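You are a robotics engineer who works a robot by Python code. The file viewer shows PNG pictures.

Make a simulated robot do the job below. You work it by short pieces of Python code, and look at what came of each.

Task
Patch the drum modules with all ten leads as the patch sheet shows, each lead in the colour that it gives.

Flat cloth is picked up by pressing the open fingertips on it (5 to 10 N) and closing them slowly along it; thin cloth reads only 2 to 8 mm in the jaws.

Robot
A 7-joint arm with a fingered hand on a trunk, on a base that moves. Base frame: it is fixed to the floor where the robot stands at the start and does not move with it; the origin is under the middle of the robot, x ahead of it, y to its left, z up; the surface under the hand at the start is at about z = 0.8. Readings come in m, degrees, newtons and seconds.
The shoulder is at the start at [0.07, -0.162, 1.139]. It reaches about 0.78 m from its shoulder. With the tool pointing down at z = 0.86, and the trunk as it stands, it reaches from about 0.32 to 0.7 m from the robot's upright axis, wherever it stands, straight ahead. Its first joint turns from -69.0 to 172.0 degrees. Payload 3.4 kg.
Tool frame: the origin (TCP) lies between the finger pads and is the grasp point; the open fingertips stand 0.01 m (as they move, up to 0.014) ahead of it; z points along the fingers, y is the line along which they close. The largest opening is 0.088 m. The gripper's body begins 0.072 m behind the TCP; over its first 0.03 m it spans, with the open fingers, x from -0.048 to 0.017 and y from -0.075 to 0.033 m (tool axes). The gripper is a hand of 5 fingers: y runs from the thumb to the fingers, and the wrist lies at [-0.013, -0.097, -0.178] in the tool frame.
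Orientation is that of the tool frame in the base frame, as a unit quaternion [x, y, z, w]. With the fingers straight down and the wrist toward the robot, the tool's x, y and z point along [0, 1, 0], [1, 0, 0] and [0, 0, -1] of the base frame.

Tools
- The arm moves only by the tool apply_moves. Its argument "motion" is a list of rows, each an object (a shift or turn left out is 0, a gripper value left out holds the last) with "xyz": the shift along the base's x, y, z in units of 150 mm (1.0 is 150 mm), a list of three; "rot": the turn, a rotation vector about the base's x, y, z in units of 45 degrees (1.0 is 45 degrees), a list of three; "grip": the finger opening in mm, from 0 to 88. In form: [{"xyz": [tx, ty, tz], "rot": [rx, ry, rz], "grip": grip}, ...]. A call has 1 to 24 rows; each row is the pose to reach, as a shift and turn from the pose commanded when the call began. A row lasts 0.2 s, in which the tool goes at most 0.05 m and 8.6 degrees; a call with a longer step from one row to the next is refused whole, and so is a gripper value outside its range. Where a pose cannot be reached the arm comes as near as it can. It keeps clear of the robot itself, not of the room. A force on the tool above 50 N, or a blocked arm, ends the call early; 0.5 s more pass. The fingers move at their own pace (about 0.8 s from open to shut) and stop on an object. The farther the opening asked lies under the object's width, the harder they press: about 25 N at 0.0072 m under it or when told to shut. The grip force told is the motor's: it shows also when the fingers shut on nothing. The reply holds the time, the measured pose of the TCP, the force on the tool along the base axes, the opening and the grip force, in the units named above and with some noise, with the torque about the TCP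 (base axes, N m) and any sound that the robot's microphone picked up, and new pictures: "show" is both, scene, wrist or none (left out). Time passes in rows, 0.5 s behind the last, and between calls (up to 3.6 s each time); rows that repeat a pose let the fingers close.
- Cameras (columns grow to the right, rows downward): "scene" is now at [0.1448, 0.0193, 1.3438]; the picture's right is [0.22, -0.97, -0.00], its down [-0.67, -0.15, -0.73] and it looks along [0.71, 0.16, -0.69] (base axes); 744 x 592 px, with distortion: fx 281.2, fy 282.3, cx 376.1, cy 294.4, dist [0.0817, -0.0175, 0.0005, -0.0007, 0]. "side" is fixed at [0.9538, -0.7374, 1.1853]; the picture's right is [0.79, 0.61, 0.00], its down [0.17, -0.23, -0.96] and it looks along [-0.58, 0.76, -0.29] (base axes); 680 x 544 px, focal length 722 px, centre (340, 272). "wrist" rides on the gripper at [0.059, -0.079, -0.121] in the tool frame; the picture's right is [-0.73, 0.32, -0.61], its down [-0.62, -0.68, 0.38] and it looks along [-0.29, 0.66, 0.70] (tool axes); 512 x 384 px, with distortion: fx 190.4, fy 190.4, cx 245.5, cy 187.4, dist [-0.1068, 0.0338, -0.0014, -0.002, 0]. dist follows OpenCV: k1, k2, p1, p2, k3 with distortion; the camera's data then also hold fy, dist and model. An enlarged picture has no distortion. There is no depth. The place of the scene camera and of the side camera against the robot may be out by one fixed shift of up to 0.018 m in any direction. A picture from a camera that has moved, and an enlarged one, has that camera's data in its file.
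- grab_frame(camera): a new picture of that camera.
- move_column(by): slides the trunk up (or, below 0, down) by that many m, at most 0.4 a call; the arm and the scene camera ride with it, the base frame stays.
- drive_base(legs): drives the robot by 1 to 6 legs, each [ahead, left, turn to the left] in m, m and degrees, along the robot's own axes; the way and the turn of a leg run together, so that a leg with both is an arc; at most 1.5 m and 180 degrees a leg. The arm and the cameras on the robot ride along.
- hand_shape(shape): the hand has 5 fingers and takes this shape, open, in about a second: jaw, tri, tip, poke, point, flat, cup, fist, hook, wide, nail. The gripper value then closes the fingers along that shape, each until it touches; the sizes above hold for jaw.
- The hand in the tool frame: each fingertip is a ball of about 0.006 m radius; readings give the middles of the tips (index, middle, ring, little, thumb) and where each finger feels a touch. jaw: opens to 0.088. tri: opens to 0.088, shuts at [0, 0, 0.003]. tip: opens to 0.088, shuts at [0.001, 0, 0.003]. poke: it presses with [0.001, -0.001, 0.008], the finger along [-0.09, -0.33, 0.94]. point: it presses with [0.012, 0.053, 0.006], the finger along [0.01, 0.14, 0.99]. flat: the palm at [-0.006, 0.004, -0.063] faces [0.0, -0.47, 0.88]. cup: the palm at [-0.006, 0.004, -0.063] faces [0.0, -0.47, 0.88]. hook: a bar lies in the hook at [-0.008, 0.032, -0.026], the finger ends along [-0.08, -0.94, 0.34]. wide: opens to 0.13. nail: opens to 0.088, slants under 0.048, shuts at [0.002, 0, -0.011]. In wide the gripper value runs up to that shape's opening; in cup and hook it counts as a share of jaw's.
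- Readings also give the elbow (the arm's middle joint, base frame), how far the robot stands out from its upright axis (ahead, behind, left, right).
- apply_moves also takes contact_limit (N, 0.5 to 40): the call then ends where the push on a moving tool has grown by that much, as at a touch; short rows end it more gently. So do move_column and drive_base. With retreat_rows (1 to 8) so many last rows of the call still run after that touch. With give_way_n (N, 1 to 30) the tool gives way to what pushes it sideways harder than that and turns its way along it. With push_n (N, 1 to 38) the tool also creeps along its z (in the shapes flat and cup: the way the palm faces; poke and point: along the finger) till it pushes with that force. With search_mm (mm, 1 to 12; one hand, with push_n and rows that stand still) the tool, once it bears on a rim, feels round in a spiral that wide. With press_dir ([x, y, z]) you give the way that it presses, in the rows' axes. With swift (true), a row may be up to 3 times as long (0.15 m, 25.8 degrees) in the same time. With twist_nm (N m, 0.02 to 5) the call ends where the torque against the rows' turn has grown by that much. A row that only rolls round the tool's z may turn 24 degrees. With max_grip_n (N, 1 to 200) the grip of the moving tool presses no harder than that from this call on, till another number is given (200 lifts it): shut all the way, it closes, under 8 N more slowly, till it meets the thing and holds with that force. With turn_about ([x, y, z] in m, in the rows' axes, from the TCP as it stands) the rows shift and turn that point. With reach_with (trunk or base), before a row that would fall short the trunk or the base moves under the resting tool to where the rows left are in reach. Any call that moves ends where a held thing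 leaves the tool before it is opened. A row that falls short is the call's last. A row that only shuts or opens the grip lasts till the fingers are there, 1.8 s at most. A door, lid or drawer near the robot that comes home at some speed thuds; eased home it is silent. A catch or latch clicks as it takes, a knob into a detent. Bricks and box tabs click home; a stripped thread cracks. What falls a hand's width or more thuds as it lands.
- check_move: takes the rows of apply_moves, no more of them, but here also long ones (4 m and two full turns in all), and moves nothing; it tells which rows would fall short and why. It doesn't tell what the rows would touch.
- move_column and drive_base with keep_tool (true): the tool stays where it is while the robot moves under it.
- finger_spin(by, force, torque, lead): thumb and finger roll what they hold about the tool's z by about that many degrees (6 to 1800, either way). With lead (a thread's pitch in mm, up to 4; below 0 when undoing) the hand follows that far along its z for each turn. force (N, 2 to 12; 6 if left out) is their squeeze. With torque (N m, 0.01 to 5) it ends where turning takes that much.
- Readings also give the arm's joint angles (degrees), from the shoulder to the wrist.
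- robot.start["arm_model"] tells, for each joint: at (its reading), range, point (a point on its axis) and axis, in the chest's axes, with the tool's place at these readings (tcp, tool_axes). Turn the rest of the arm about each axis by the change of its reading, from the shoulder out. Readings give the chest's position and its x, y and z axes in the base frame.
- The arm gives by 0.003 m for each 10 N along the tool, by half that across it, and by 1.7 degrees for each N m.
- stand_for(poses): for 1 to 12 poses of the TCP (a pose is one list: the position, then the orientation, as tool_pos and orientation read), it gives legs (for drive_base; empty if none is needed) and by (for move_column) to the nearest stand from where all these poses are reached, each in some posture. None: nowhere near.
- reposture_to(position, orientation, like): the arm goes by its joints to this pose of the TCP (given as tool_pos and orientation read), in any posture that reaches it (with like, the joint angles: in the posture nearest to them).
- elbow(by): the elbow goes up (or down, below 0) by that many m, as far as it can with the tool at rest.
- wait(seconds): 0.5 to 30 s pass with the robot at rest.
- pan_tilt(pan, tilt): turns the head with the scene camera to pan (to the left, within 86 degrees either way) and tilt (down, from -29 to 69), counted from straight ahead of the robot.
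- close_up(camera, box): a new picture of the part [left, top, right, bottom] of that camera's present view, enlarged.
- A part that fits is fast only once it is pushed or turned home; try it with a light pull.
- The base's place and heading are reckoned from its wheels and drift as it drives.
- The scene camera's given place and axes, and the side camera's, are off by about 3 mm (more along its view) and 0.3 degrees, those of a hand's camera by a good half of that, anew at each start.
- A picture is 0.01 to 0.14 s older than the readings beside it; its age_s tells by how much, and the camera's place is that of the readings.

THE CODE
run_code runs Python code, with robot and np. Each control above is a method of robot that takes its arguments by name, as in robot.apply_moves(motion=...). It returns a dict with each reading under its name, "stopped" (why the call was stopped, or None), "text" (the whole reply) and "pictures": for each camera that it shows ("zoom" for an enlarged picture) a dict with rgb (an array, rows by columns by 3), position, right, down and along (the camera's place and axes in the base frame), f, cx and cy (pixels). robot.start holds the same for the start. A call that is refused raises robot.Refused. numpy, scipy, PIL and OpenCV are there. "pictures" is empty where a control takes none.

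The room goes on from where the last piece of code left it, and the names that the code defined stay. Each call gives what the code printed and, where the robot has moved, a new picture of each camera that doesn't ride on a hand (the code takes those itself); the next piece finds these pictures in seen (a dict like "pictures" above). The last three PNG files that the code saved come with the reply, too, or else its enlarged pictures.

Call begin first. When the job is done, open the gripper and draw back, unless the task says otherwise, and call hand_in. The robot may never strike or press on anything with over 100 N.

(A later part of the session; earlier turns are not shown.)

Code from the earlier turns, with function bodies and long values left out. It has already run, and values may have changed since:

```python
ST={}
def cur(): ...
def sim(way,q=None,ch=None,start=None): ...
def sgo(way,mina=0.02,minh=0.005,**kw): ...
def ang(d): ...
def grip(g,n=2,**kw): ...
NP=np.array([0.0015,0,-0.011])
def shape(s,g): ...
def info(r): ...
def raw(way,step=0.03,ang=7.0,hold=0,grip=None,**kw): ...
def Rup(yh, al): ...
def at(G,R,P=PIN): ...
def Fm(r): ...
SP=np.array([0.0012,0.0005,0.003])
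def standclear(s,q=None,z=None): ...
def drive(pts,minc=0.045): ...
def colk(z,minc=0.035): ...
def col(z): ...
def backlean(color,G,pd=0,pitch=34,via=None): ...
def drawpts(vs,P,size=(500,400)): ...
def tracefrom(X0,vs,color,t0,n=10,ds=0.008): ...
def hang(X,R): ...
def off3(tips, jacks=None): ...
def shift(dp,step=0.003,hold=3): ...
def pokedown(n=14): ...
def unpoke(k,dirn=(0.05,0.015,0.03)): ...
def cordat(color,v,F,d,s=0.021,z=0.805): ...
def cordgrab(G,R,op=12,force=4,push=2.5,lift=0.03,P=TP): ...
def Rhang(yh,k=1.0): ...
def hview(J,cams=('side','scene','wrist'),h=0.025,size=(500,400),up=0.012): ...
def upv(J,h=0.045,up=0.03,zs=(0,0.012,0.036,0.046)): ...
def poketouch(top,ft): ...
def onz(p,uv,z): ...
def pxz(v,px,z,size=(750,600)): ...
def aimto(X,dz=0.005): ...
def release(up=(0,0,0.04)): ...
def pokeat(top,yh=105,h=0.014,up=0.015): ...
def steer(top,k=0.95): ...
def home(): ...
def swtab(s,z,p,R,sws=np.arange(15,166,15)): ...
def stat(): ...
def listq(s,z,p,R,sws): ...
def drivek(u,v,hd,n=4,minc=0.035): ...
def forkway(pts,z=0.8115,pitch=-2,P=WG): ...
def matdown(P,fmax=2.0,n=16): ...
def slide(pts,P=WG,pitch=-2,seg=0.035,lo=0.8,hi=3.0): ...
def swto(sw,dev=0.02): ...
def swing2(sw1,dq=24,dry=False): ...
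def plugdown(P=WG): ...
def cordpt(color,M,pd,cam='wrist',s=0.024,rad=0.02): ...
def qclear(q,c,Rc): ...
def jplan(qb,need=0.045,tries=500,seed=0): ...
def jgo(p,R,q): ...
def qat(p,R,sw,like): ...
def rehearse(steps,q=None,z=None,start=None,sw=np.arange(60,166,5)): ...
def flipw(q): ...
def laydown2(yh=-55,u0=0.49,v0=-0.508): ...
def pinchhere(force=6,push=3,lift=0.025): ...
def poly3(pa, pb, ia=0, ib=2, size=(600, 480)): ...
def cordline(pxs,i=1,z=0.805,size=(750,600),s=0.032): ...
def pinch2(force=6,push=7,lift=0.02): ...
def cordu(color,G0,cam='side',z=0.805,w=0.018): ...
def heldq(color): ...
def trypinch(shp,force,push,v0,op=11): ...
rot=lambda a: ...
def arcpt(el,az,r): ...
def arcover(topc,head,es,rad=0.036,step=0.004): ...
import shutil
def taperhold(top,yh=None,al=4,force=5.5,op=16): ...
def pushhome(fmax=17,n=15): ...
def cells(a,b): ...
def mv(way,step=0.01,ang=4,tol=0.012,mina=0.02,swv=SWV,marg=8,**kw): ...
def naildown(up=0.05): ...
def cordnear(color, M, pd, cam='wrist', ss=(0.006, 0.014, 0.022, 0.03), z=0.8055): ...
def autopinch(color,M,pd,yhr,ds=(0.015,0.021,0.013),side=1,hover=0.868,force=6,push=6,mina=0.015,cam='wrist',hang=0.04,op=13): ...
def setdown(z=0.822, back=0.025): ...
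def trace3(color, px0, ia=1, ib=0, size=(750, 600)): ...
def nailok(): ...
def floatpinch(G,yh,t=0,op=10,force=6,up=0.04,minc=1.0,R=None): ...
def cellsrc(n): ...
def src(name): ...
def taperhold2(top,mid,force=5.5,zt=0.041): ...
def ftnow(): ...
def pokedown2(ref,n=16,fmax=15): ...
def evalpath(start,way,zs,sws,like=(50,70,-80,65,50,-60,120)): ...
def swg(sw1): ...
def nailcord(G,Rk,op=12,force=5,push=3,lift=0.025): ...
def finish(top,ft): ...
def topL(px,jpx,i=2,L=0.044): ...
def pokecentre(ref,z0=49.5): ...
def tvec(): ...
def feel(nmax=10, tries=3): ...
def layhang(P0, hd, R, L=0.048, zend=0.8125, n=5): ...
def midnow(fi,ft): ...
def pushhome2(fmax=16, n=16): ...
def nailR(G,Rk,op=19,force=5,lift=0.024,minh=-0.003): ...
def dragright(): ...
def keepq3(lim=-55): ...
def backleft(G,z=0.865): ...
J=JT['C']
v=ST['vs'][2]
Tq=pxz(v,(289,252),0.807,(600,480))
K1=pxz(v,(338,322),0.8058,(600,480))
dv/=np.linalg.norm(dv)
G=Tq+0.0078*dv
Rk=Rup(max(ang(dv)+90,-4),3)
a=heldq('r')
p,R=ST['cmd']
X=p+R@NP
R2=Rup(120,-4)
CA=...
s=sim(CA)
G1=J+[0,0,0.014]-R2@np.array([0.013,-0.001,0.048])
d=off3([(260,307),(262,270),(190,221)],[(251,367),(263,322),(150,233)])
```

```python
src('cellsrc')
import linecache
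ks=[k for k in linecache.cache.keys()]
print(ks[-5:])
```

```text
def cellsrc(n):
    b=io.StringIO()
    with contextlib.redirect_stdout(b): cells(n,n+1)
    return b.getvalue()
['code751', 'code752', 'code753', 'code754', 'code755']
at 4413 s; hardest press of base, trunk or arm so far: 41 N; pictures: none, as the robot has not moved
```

```python
for n in range(728,755):
    try:
        s=cellsrc(n)
        print(s[:900])
    except Exception as e: print(n,e)
```

```text
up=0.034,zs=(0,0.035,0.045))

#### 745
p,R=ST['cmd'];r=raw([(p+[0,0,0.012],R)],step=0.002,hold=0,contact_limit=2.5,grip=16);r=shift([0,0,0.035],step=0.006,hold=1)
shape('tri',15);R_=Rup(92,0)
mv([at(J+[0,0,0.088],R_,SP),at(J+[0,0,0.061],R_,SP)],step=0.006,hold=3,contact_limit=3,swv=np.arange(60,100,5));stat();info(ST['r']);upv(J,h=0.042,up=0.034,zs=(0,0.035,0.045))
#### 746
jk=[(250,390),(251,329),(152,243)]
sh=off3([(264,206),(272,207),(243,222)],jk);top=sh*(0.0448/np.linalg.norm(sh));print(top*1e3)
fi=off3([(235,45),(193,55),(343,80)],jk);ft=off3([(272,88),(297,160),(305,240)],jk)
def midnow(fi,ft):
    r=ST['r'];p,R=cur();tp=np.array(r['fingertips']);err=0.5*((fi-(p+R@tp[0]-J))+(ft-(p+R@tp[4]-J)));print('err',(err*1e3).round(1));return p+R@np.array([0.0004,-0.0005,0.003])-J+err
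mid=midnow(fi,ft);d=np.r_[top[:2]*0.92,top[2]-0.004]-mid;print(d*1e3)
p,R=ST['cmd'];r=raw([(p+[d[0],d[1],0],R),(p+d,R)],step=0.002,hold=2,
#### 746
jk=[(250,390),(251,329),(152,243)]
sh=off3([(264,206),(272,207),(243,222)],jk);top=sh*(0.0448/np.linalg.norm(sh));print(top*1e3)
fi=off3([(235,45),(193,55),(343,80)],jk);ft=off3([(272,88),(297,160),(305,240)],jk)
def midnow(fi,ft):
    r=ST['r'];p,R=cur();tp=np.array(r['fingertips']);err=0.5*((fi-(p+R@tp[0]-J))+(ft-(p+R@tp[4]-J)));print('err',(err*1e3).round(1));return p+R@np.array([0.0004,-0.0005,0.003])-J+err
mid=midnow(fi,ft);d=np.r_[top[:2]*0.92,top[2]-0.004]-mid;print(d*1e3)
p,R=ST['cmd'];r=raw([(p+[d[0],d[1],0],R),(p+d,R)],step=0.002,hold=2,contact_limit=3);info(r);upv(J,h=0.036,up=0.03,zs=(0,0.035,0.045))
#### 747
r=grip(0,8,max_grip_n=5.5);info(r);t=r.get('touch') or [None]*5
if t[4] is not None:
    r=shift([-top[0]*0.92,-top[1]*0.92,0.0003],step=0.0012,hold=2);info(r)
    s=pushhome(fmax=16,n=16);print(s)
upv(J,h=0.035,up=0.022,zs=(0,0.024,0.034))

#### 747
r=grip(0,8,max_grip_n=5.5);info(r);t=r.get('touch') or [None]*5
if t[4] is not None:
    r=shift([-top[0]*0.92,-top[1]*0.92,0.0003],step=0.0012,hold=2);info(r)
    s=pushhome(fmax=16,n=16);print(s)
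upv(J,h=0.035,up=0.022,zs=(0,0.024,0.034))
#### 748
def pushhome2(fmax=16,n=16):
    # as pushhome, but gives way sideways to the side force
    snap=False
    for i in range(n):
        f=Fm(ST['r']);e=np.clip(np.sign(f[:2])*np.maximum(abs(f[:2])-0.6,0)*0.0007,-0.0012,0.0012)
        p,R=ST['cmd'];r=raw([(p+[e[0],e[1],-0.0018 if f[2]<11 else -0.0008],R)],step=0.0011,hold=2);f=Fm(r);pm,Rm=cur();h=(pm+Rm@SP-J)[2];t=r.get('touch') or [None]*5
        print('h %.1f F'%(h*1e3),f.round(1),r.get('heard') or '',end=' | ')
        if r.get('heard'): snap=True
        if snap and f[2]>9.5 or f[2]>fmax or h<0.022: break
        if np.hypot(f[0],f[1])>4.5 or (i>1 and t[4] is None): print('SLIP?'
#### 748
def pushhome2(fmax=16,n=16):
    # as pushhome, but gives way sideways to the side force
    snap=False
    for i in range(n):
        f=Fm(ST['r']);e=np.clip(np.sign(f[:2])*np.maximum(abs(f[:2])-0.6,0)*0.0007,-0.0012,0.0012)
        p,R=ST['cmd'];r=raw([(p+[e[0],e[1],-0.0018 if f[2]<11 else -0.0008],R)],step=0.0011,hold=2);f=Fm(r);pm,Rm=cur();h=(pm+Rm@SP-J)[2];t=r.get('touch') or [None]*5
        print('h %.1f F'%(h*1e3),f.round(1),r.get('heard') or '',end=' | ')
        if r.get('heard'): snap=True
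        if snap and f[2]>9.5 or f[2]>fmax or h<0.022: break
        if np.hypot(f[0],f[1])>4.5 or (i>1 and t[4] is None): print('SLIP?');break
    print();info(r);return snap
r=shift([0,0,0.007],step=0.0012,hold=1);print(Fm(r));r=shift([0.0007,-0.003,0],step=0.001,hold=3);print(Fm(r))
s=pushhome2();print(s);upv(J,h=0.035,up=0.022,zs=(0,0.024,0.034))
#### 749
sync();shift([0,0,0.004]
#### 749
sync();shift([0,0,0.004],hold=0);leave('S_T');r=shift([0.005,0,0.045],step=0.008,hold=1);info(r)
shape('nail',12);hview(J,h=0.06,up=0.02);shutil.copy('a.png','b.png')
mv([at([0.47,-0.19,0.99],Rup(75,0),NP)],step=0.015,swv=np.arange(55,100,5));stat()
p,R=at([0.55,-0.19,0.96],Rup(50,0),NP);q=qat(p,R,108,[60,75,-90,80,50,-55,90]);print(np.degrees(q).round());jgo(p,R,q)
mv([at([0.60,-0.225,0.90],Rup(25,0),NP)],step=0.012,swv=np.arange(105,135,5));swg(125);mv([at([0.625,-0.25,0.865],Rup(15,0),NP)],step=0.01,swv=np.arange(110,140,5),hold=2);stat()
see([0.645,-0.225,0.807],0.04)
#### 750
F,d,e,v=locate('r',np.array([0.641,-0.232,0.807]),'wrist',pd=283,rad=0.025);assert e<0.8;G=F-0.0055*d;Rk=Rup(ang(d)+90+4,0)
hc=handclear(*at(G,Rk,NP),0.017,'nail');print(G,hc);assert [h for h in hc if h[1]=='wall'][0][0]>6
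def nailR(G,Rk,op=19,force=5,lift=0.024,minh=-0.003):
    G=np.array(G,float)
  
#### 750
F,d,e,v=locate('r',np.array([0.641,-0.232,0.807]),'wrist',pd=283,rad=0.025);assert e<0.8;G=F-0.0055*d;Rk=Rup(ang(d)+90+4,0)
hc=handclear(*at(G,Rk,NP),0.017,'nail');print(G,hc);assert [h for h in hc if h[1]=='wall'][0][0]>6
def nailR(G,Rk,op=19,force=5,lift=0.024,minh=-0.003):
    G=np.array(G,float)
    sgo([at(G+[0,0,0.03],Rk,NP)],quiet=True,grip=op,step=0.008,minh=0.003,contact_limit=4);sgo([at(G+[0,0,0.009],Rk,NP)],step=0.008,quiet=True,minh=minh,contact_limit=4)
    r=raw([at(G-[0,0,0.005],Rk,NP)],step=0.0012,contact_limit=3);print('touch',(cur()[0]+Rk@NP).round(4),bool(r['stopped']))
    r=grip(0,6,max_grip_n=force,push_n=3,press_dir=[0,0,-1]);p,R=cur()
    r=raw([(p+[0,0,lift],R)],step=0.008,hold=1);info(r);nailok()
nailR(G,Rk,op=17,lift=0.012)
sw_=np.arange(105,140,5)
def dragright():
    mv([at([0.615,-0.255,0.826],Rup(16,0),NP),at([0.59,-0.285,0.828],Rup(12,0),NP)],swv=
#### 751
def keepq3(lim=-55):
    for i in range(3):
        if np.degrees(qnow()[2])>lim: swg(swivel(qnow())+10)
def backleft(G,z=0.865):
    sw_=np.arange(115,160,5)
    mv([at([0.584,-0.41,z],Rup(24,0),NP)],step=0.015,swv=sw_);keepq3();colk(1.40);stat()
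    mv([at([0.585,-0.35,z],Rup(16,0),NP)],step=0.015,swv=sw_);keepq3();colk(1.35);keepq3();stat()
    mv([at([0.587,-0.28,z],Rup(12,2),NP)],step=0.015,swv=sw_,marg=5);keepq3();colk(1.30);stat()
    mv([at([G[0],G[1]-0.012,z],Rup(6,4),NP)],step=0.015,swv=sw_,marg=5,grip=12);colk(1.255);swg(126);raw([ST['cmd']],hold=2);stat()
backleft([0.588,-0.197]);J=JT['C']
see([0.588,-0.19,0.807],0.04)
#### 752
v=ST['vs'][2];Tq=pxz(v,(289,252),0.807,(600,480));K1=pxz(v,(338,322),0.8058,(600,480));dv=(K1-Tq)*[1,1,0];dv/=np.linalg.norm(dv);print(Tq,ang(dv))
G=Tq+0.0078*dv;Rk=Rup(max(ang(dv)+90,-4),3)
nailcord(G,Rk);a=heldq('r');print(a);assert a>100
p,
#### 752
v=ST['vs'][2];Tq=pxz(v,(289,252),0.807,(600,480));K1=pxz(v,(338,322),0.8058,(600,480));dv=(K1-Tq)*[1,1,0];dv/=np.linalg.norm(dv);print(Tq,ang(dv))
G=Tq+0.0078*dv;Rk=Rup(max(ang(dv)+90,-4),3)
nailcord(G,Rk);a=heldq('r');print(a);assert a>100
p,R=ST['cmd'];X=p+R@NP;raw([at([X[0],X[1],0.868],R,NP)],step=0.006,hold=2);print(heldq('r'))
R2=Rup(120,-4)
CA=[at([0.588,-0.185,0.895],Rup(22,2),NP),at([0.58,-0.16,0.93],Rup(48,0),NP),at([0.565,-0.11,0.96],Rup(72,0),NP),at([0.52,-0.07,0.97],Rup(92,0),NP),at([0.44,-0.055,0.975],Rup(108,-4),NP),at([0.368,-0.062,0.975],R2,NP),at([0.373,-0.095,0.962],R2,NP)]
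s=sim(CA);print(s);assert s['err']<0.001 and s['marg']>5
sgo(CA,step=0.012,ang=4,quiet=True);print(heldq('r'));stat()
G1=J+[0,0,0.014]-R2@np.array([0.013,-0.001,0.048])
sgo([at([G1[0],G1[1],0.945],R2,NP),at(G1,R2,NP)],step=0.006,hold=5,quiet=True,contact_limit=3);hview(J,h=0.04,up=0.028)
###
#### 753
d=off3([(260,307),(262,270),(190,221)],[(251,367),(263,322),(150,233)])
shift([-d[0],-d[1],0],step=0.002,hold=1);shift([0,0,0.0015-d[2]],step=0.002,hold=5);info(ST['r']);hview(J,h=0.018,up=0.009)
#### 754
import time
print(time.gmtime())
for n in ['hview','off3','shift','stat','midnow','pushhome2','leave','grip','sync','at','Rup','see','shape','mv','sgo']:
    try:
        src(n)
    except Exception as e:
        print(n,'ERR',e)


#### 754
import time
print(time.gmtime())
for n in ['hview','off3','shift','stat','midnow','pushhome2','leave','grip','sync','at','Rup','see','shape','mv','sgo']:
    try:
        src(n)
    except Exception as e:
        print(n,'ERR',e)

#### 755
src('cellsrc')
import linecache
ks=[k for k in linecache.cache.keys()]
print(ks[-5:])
at 4413 s; hardest press of base, trunk or arm so far: 41 N; pictures: none, as the robot has not moved
```

```python
import linecache
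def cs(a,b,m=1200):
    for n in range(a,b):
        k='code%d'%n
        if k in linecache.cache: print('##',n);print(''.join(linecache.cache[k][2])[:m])
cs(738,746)
hview(J,h=0.018,up=0.009)
```

```text
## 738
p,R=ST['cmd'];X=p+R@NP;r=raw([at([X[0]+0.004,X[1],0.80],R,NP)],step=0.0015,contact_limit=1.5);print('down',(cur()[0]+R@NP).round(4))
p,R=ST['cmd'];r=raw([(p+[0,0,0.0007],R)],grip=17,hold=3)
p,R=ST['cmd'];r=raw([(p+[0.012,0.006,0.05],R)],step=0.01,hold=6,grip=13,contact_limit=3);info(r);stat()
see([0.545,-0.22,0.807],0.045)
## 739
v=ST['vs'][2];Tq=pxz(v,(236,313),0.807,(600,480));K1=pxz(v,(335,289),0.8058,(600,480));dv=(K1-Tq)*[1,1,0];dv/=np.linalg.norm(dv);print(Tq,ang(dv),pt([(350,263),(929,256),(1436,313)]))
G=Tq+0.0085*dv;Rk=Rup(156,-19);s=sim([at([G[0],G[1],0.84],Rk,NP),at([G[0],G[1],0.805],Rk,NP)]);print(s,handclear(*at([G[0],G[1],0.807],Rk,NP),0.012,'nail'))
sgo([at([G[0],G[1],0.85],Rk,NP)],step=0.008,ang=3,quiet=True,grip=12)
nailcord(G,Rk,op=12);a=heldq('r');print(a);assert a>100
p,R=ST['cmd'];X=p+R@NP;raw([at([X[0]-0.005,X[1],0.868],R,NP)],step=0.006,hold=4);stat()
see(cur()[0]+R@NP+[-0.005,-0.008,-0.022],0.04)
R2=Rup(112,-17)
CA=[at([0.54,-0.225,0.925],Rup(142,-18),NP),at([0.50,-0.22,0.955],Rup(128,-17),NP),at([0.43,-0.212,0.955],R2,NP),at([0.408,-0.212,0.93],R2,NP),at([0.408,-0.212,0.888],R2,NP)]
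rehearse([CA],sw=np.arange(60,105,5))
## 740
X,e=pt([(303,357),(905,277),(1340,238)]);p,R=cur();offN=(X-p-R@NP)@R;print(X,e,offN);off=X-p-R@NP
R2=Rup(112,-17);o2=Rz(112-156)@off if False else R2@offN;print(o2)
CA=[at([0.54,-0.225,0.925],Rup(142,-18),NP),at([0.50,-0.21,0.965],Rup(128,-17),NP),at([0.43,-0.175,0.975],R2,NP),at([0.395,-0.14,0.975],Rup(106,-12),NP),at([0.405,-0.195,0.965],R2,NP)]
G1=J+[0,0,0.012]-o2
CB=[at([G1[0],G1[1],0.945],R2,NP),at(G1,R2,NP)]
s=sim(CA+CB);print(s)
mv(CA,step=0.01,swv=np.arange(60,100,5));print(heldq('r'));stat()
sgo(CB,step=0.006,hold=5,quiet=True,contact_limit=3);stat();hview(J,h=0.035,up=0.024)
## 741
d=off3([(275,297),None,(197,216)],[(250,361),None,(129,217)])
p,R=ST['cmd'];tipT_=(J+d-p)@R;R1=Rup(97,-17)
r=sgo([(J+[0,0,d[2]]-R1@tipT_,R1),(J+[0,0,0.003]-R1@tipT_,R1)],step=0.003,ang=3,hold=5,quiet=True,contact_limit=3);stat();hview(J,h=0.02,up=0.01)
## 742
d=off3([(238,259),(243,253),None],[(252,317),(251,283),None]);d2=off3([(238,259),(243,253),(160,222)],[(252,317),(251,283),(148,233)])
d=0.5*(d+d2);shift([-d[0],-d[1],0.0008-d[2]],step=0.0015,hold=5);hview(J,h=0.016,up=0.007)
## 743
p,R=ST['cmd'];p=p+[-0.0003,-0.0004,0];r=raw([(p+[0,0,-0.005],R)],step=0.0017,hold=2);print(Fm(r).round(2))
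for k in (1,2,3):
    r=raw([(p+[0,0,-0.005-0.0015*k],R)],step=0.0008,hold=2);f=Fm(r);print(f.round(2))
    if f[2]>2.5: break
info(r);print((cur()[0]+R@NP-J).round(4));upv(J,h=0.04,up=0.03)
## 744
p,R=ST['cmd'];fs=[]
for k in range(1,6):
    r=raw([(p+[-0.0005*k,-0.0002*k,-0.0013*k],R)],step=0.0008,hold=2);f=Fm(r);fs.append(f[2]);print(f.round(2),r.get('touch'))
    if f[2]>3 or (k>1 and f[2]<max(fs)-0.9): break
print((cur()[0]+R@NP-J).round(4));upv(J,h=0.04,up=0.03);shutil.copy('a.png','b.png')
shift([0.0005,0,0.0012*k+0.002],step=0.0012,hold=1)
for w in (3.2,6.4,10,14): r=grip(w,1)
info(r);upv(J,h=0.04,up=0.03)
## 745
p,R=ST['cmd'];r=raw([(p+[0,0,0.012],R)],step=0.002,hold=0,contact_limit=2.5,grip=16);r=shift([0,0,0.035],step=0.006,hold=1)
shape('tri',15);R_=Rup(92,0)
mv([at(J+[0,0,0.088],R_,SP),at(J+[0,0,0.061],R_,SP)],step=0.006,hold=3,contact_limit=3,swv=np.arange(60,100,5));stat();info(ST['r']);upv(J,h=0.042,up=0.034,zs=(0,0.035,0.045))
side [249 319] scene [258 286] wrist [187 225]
at 4417 s; hardest press of base, trunk or arm so far: 41 N; pictures: a.png
```

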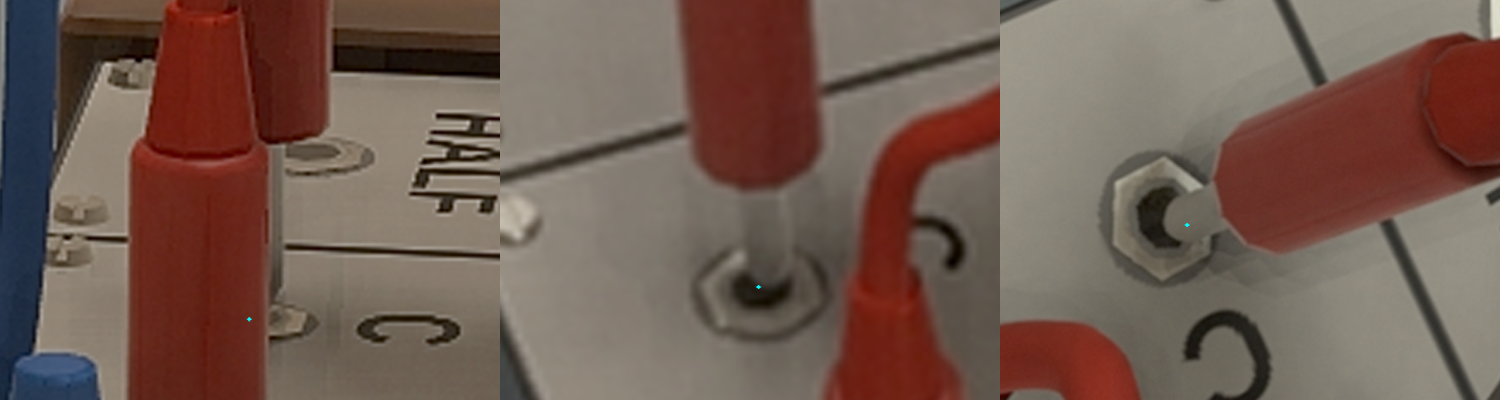

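```python
p,R=ST['cmd'];p=p+[-0.0006,-0.0001,0];raw([(p,R)],hold=3);r=raw([(p+[0,0,-0.005],R)],step=0.0017,hold=2);print(Fm(r).round(2))
for k in (1,2,3):
    r=raw([(p+[0,0,-0.005-0.0015*k],R)],step=0.0008,hold=2);f=Fm(r);print(f.round(2))
    if f[2]>2.5: break
info(r);print((cur()[0]+R@NP-J).round(4));upv(J,h=0.04,up=0.03)
```

```text
[0.22 0.21 0.63]
[ 0.5  -0.46  1.12]
[-0.26 -0.03  1.59]
[0.06 0.06 1.56]
w 0.0000 g 5.0 F [-0.1  0.6  1.6] tips [[4.0, 5.4, -10.1], [2.3, -6.9, -10.9]] touch [None, None]  
[0.005  0.003  0.0435]
side [248 378] scene [262 330] wrist [151 237]
at 4426 s; hardest press of base, trunk or arm so far: 41 N; pictures: scene, side, a.png
```

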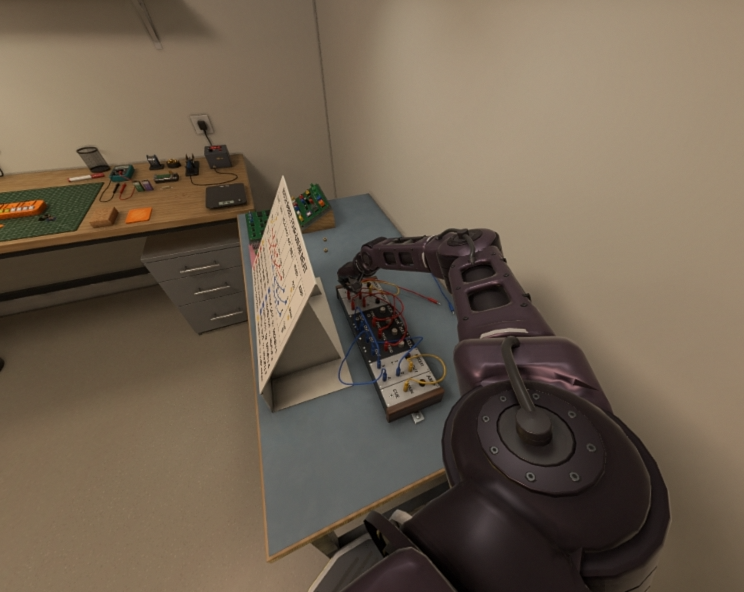

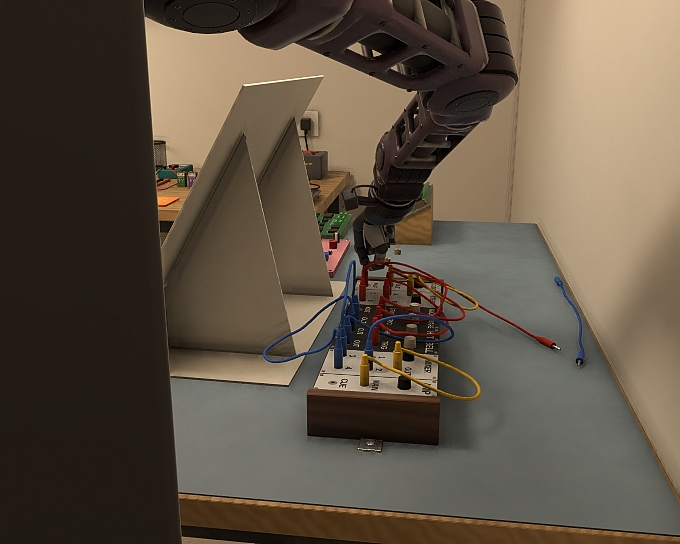

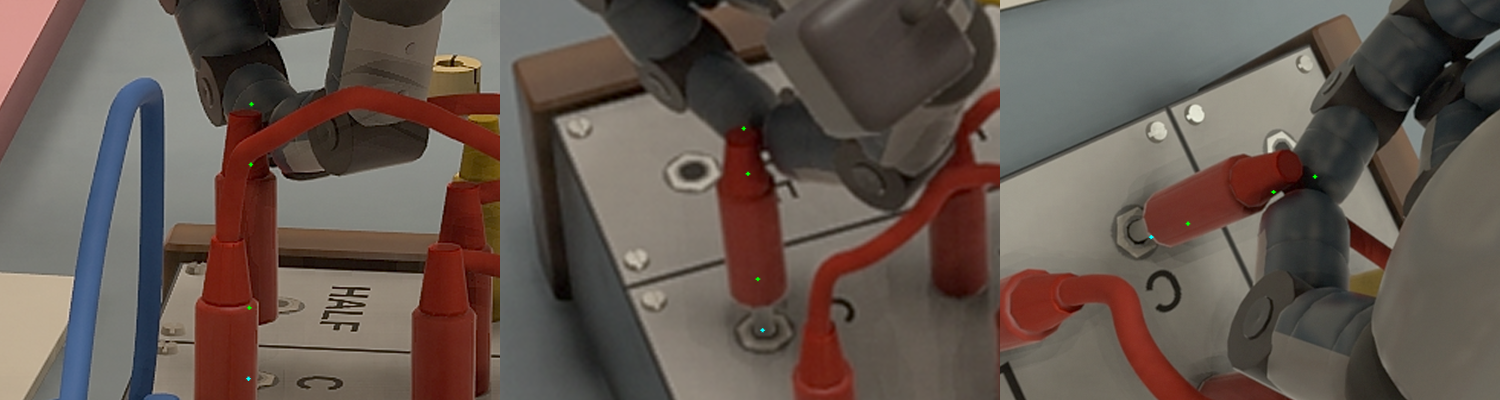

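```python
p,R=ST['cmd'];fs=[]
for k in range(1,7):
    r=raw([(p+[-0.0002*k,-0.0001*k,-0.0013*k],R)],step=0.0008,hold=2);f=Fm(r);fs.append(f[2]);print(f.round(2),r.get('touch'))
    if f[2]>3 or (k>1 and f[2]<max(fs)-0.9): break
print((cur()[0]+R@NP-J).round(4));upv(J,h=0.04,up=0.03)
```

```text
[-0.38 -0.29  2.31] None
[-0.03  0.12  2.6 ] None
[0.12 0.5  2.83] [None, None, None, None, [0.0077, -0.0023, -0.0047]]
[0.   0.12 2.81] [None, None, None, None, [0.0073, -0.0026, -0.0042]]
[0.41 0.27 2.42] None
[0.39 0.13 3.33] [None, None, None, None, [0.0065, -0.004, -0.0052]]
[0.0048 0.0019 0.0376]
side [248 378] scene [262 330] wrist [149 237]
at 4434 s; hardest press of base, trunk or arm so far: 41 N; pictures: scene, side, a.png
```

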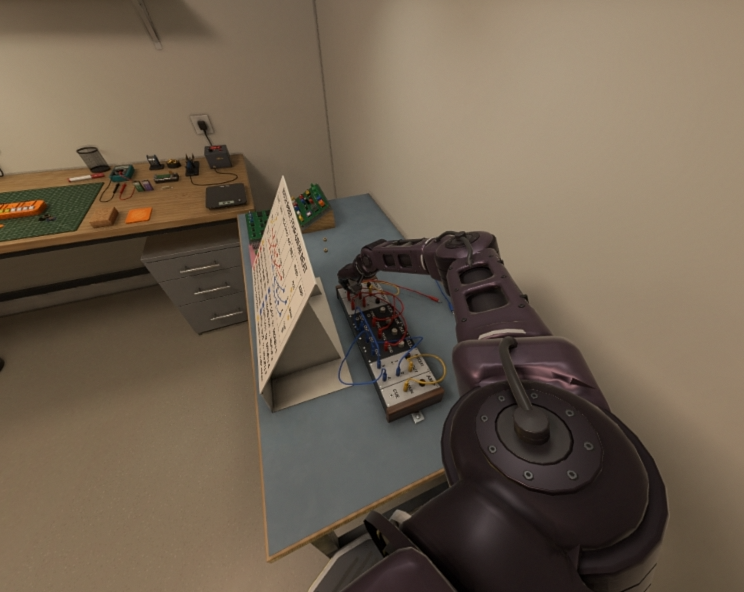

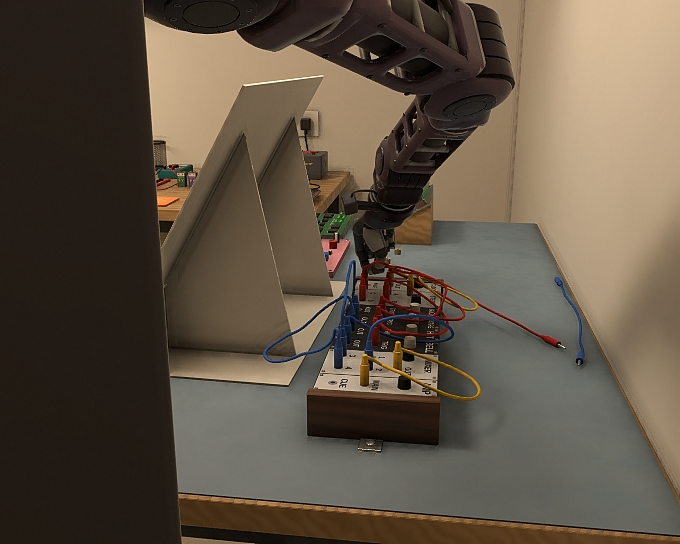

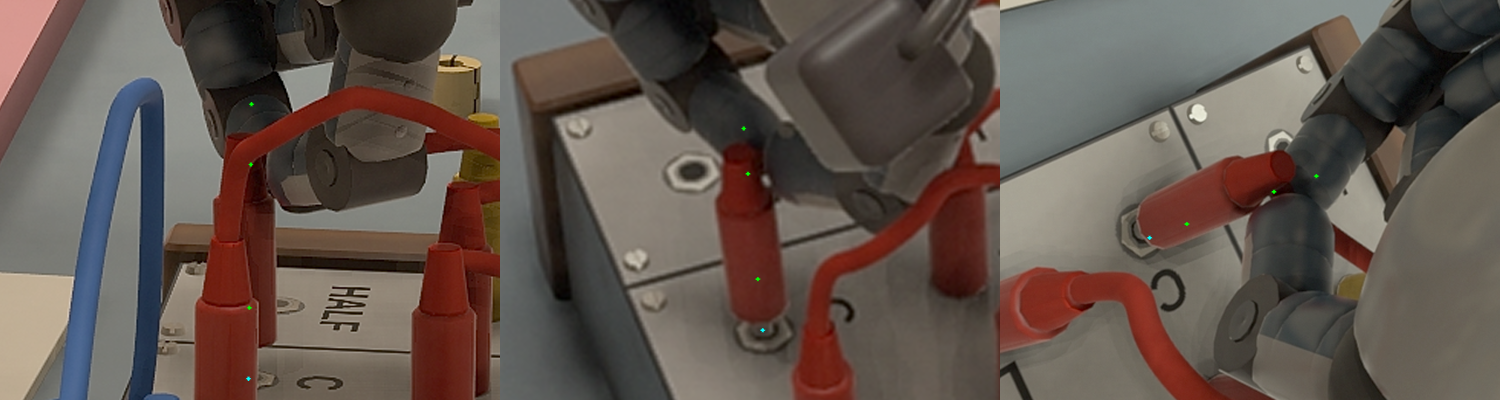

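```python
p,R=ST['cmd'];fs=[]
for k in range(1,5):
    r=raw([(p+[-0.0002*k,-0.0001*k,-0.0012*k],R)],step=0.0008,hold=2);f=Fm(r);fs.append(f[2]);print(f.round(2),r.get('touch'),r.get('heard'))
    if f[2]>4.2 or (k>1 and f[2]<max(fs)-1.2): break
print((cur()[0]+R@NP-J).round(4));upv(J,h=0.04,up=0.03);shutil.copy('a.png','b.png')
shift([0.0005,0,0.006],step=0.0012,hold=1)
for w in (3.2,6.4,10,14): r=grip(w,1)
info(r);upv(J,h=0.04,up=0.03)
```

```text
[0.76 0.39 3.69] [None, None, None, None, [0.0068, -0.0036, -0.0051]] None
[0.73 0.22 3.82] [None, None, None, None, [0.0075, -0.0036, -0.0068]] None
[1.4  0.12 4.55] [[0.0069, 0.0031, -0.0083], None, None, None, [0.0069, -0.0029, -0.0053]] None
[0.0057 0.0023 0.0338]
side [248 378] scene [262 330] wrist [147 239] 
w 0.0128 g 0.0 F [0.  0.2 0.2] tips [[2.2, 12.4, -9.8], [1.9, -12.8, -11.4]] touch [None, None]  
side [248 378] scene [262 330] wrist [149 238]
at 4443 s; hardest press of base, trunk or arm so far: 41 N; pictures: scene, side, b.png, a.png
```

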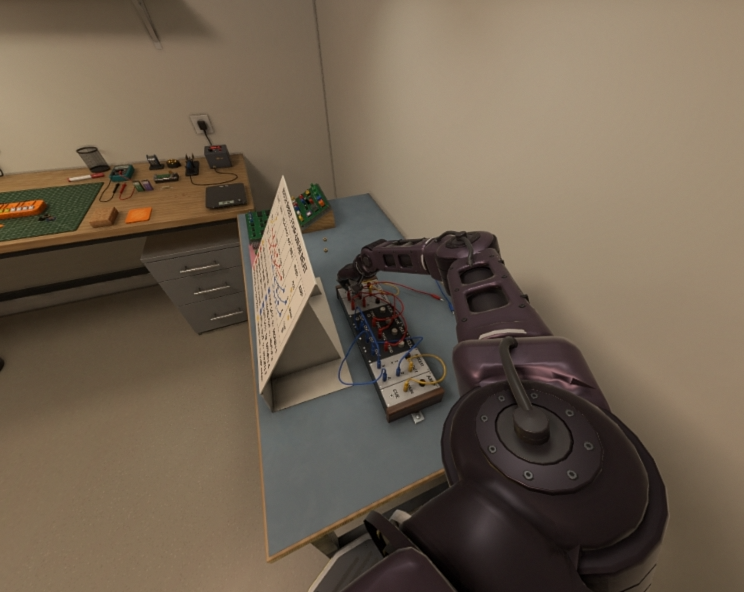

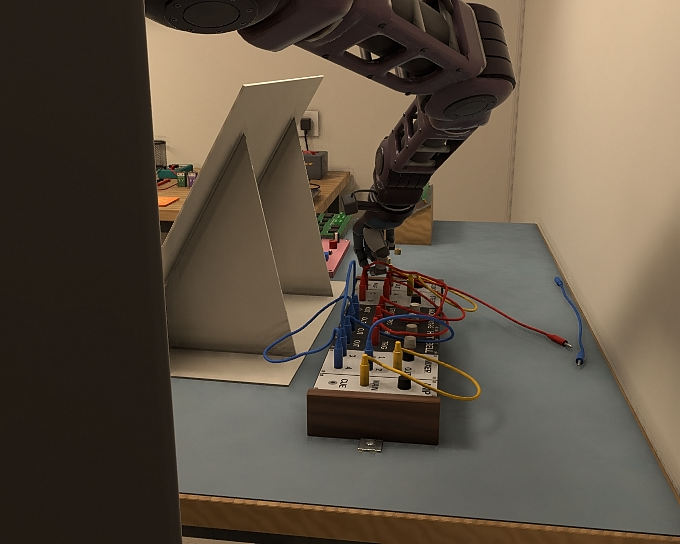

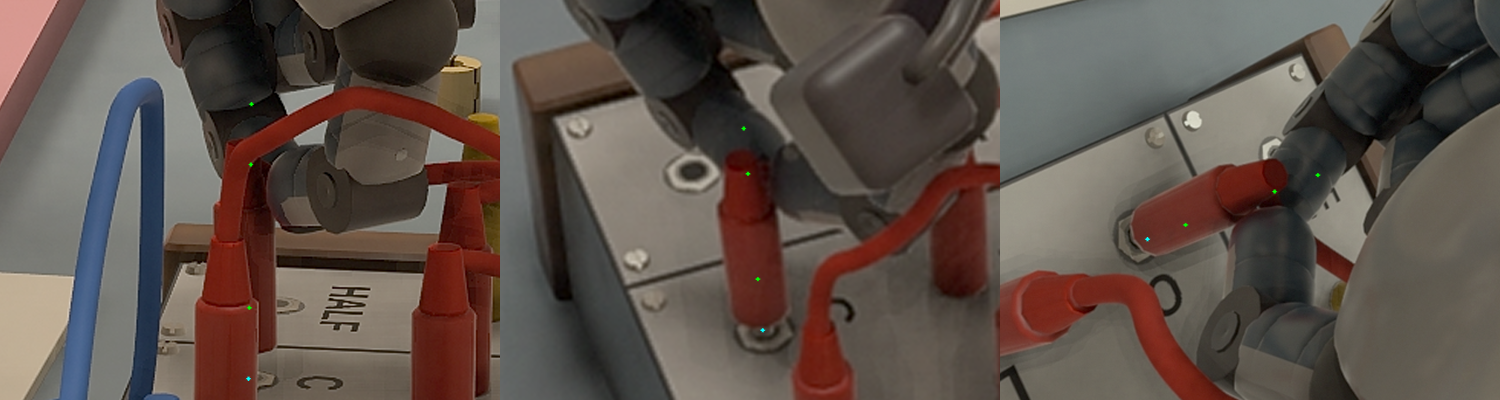

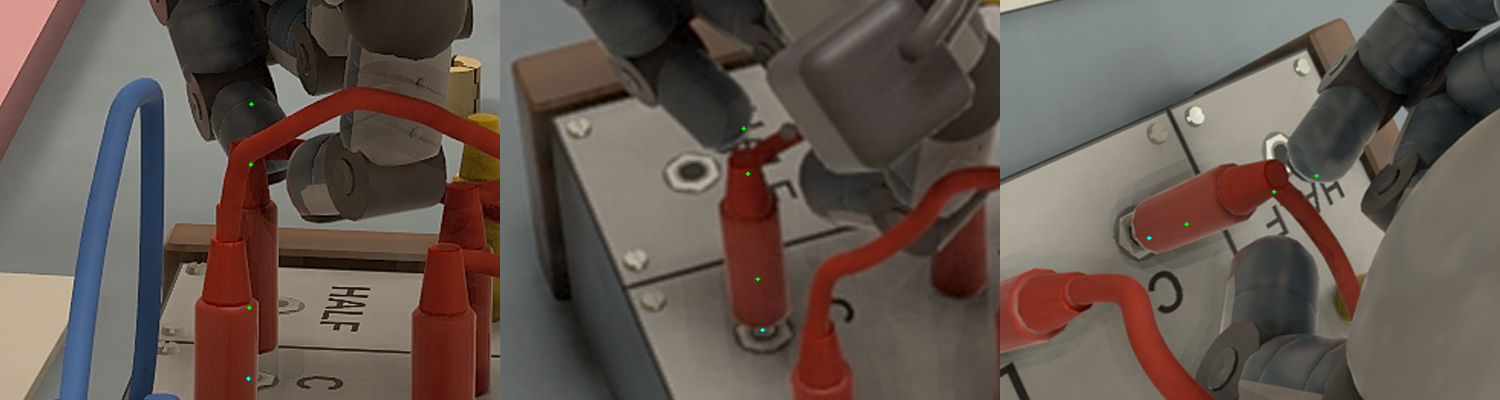

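```python
p,R=ST['cmd'];r=raw([(p+[0,0,0.012],R)],step=0.002,hold=0,contact_limit=2.5,grip=15);info(r);r=shift([0,0,0.035],step=0.006,hold=1);info(r)
shape('tri',15);R_=Rup(112,0)
mv([at(J+[0,0,0.088],R_,SP),at(J+[0,0,0.058],R_,SP)],step=0.006,hold=3,contact_limit=3,swv=np.arange(70,115,5));stat();info(ST['r']);upv(J,h=0.042,up=0.034,zs=(0,0.029,0.039))
```

```text
w 0.0151 g 0.1 F [-0.2  0.2 -0.9] tips [[2.6, 14.1, -10.4], [2.1, -14.8, -12.6]] touch [None, None]  
w 0.0151 g 0.0 F [ 0.2 -0.1  0.4] tips [[2.6, 14.1, -10.4], [2.1, -14.8, -12.6]] touch [None, None]  
z 1.252 sw 109 clear [0.117 0.085] [74, 62, -101, 65, 87, -27, 11] [ 0.366 -0.101  0.907]
w 0.0162 g 0.1 F [ 0.7 -0.6 -1.1] tips [[6.5, 12.5, 3.0], [-7.4, 12.9, 3.7], [-0.3, -14.5, 2.5]] touch [None, None, None]  
side [248 392] scene [263 340] wrist [158 239]
at 4456 s; hardest press of base, trunk or arm so far: 41 N; pictures: scene, side, a.png
```

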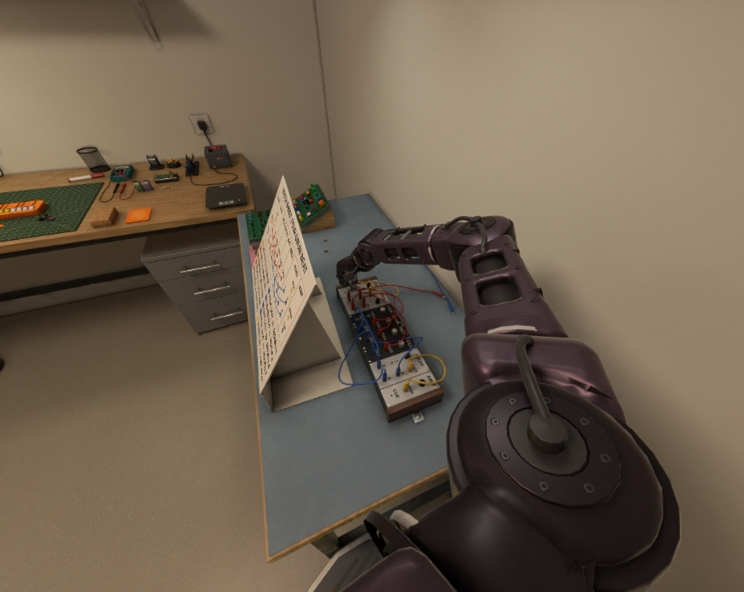

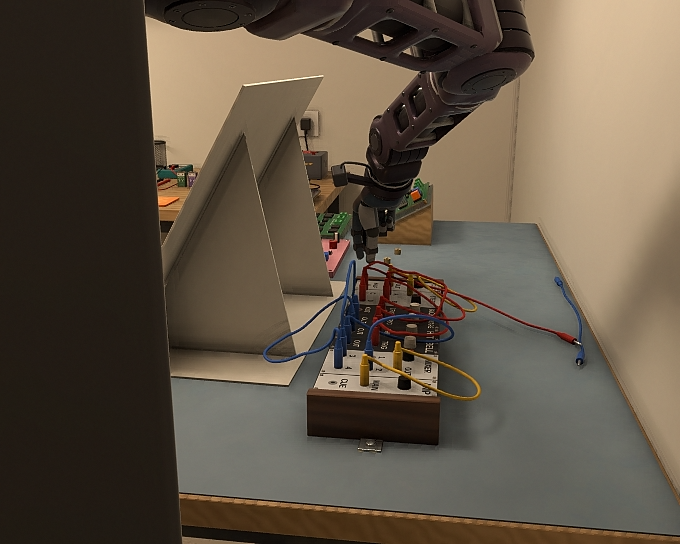

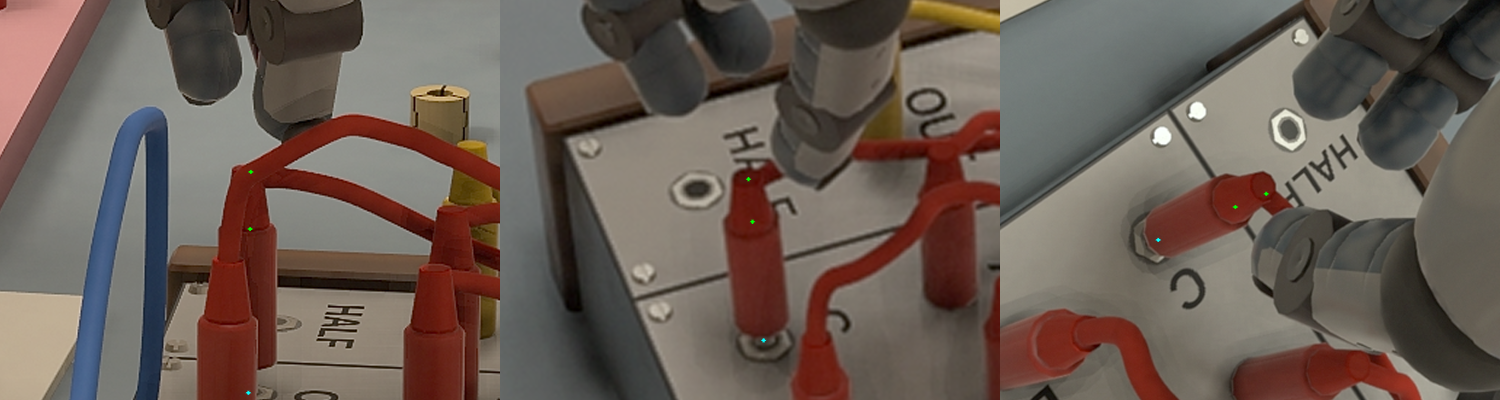

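```python
jk=[(250,393),(264,344),(149,237)]
top=off3([(250,170),(248,178),(262,185)],jk)
fi=off3([(208,72),(166,80),(328,84)],jk);ft=off3([(285,108),(310,150),(290,243)],jk)
mid=midnow(fi,ft);d=np.r_[top[:2]*0.92,top[2]-0.004]-mid;print(d*1e3)
assert np.abs(d[:2]).max()<0.008 and -0.03<d[2]<-0.01
p,R=ST['cmd'];r=raw([(p+[d[0],d[1],0],R),(p+d,R)],step=0.002,hold=2,contact_limit=3);info(r);upv(J,h=0.036,up=0.03,zs=(0,0.029,0.039))
```

```text
tip - jack [-0.2  1.1 39.2] [0.3 0.4 0.2]
tip - jack [-8.8 14.3 52.4] [0.6 0.5 0.7]
tip - jack [  7.  -10.4  53.5] [0.6 1.1 0.7]
err [ 0.3  3.8 -2.6]
[ -1.6304  -2.4057 -17.5679]
w 0.0162 g 0.0 F [ 0.6 -0.4  0.7] tips [[6.5, 12.5, 3.0], [-7.4, 12.9, 3.7], [-0.3, -14.5, 2.5]] touch [None, None, None]  
side [248 398] scene [264 344] wrist [146 244]
at 4459 s; hardest press of base, trunk or arm so far: 41 N; pictures: scene, side, a.png
```

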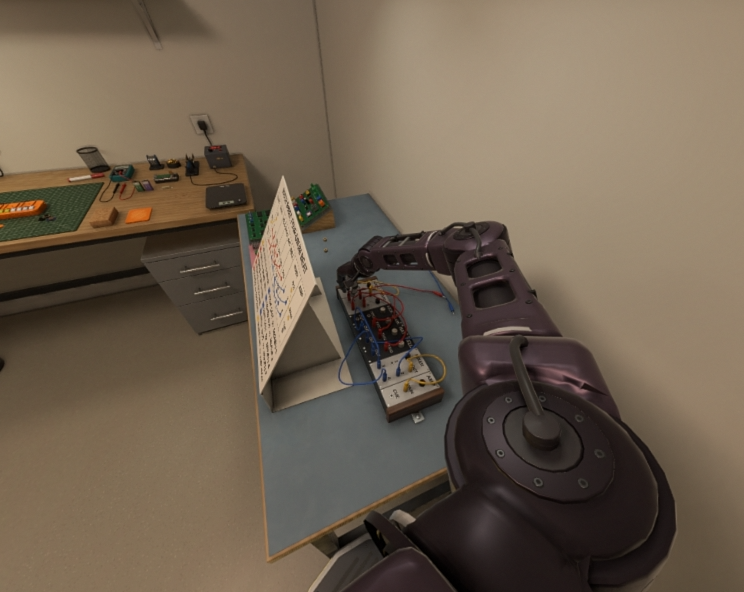

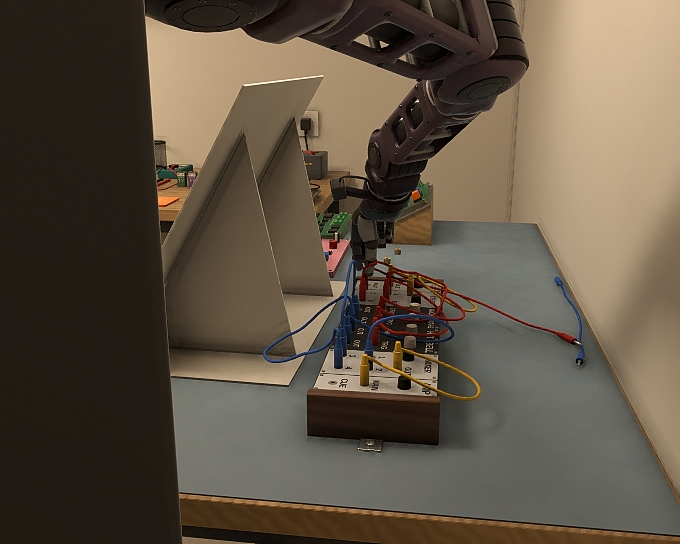

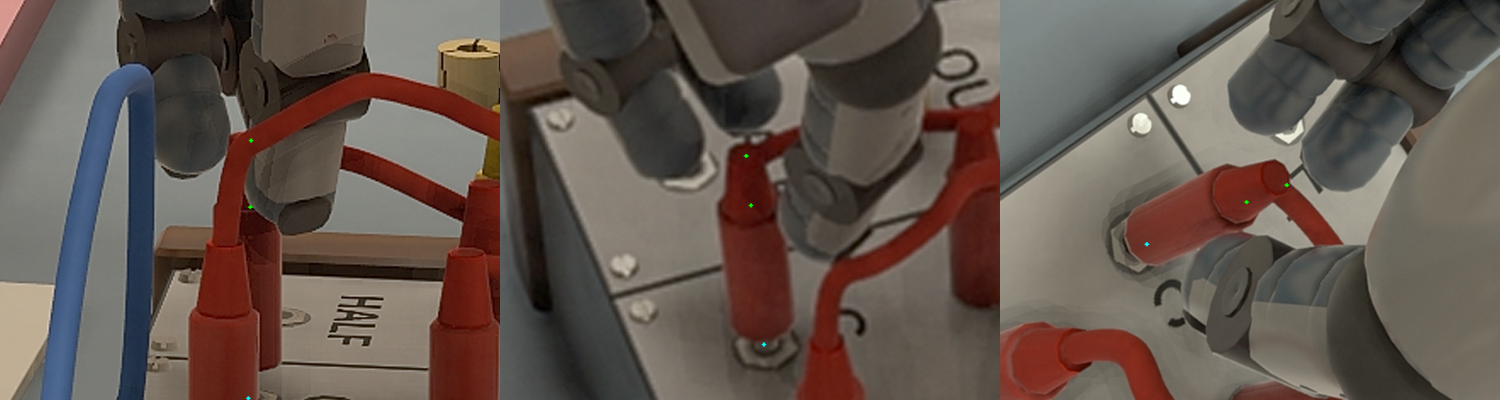

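```python
r=grip(0,8,max_grip_n=5.5);info(r);t=r.get('touch') or [None]*5
s=False
if t[4] is not None:
    r=shift([-top[0]*0.92,-top[1]*0.92,0.0003],step=0.0012,hold=2);info(r)
    s=pushhome2();print(s)
upv(J,h=0.035,up=0.022,zs=(0,0.024,0.034))
```

```text
w 0.0001 g 3.5 F [-0.1  0.   0.8] tips [[7.9, 3.4, 3.6], [-6.9, 3.2, 4.7], [0.3, -6.5, 3.1]] touch [[4.1, 1.5, 4.1], [-3.1, 2.5, 9.8], [1.5, -1.0, 3.5]]  
w 0.0001 g 4.1 F [0.4 0.3 0.1] tips [[7.9, 3.4, 3.6], [-6.9, 3.2, 4.7], [0.3, -6.5, 3.1]] touch [[3.7, 1.6, 4.6], [-3.5, 2.4, 9.7], [1.1, -2.2, 3.1]]  
h 37.5 F [0.3 0.9 1.6]  | h 36.8 F [0.1 0.4 4.9]  | h 36.2 F [0.9 0.9 6.3]  | h 35.4 F [0.5 0.7 7.4]  | h 31.7 F [0.7 1.  7.6]  | h 29.8 F [-0.   0.9  6.9] snap | h 31.2 F [-0.   0.2  8.8]  | h 30.8 F [-0.3 -0.6 12.5]  | 
w 0.0001 g 5.3 F [-0.9 -1.1 12.9] tips [[8.0, 3.1, 2.1], [-7.4, 2.9, 3.6], [0.3, -6.5, 3.1]] touch [[3.8, 2.0, 3.6], [-3.8, 2.1, 9.0], [0.5, -3.1, 3.2]]  
True
side [248 349] scene [260 309] wrist [169 235]
at 4470 s; hardest press of base, trunk or arm so far: 41 N; pictures: scene, side, a.png
```

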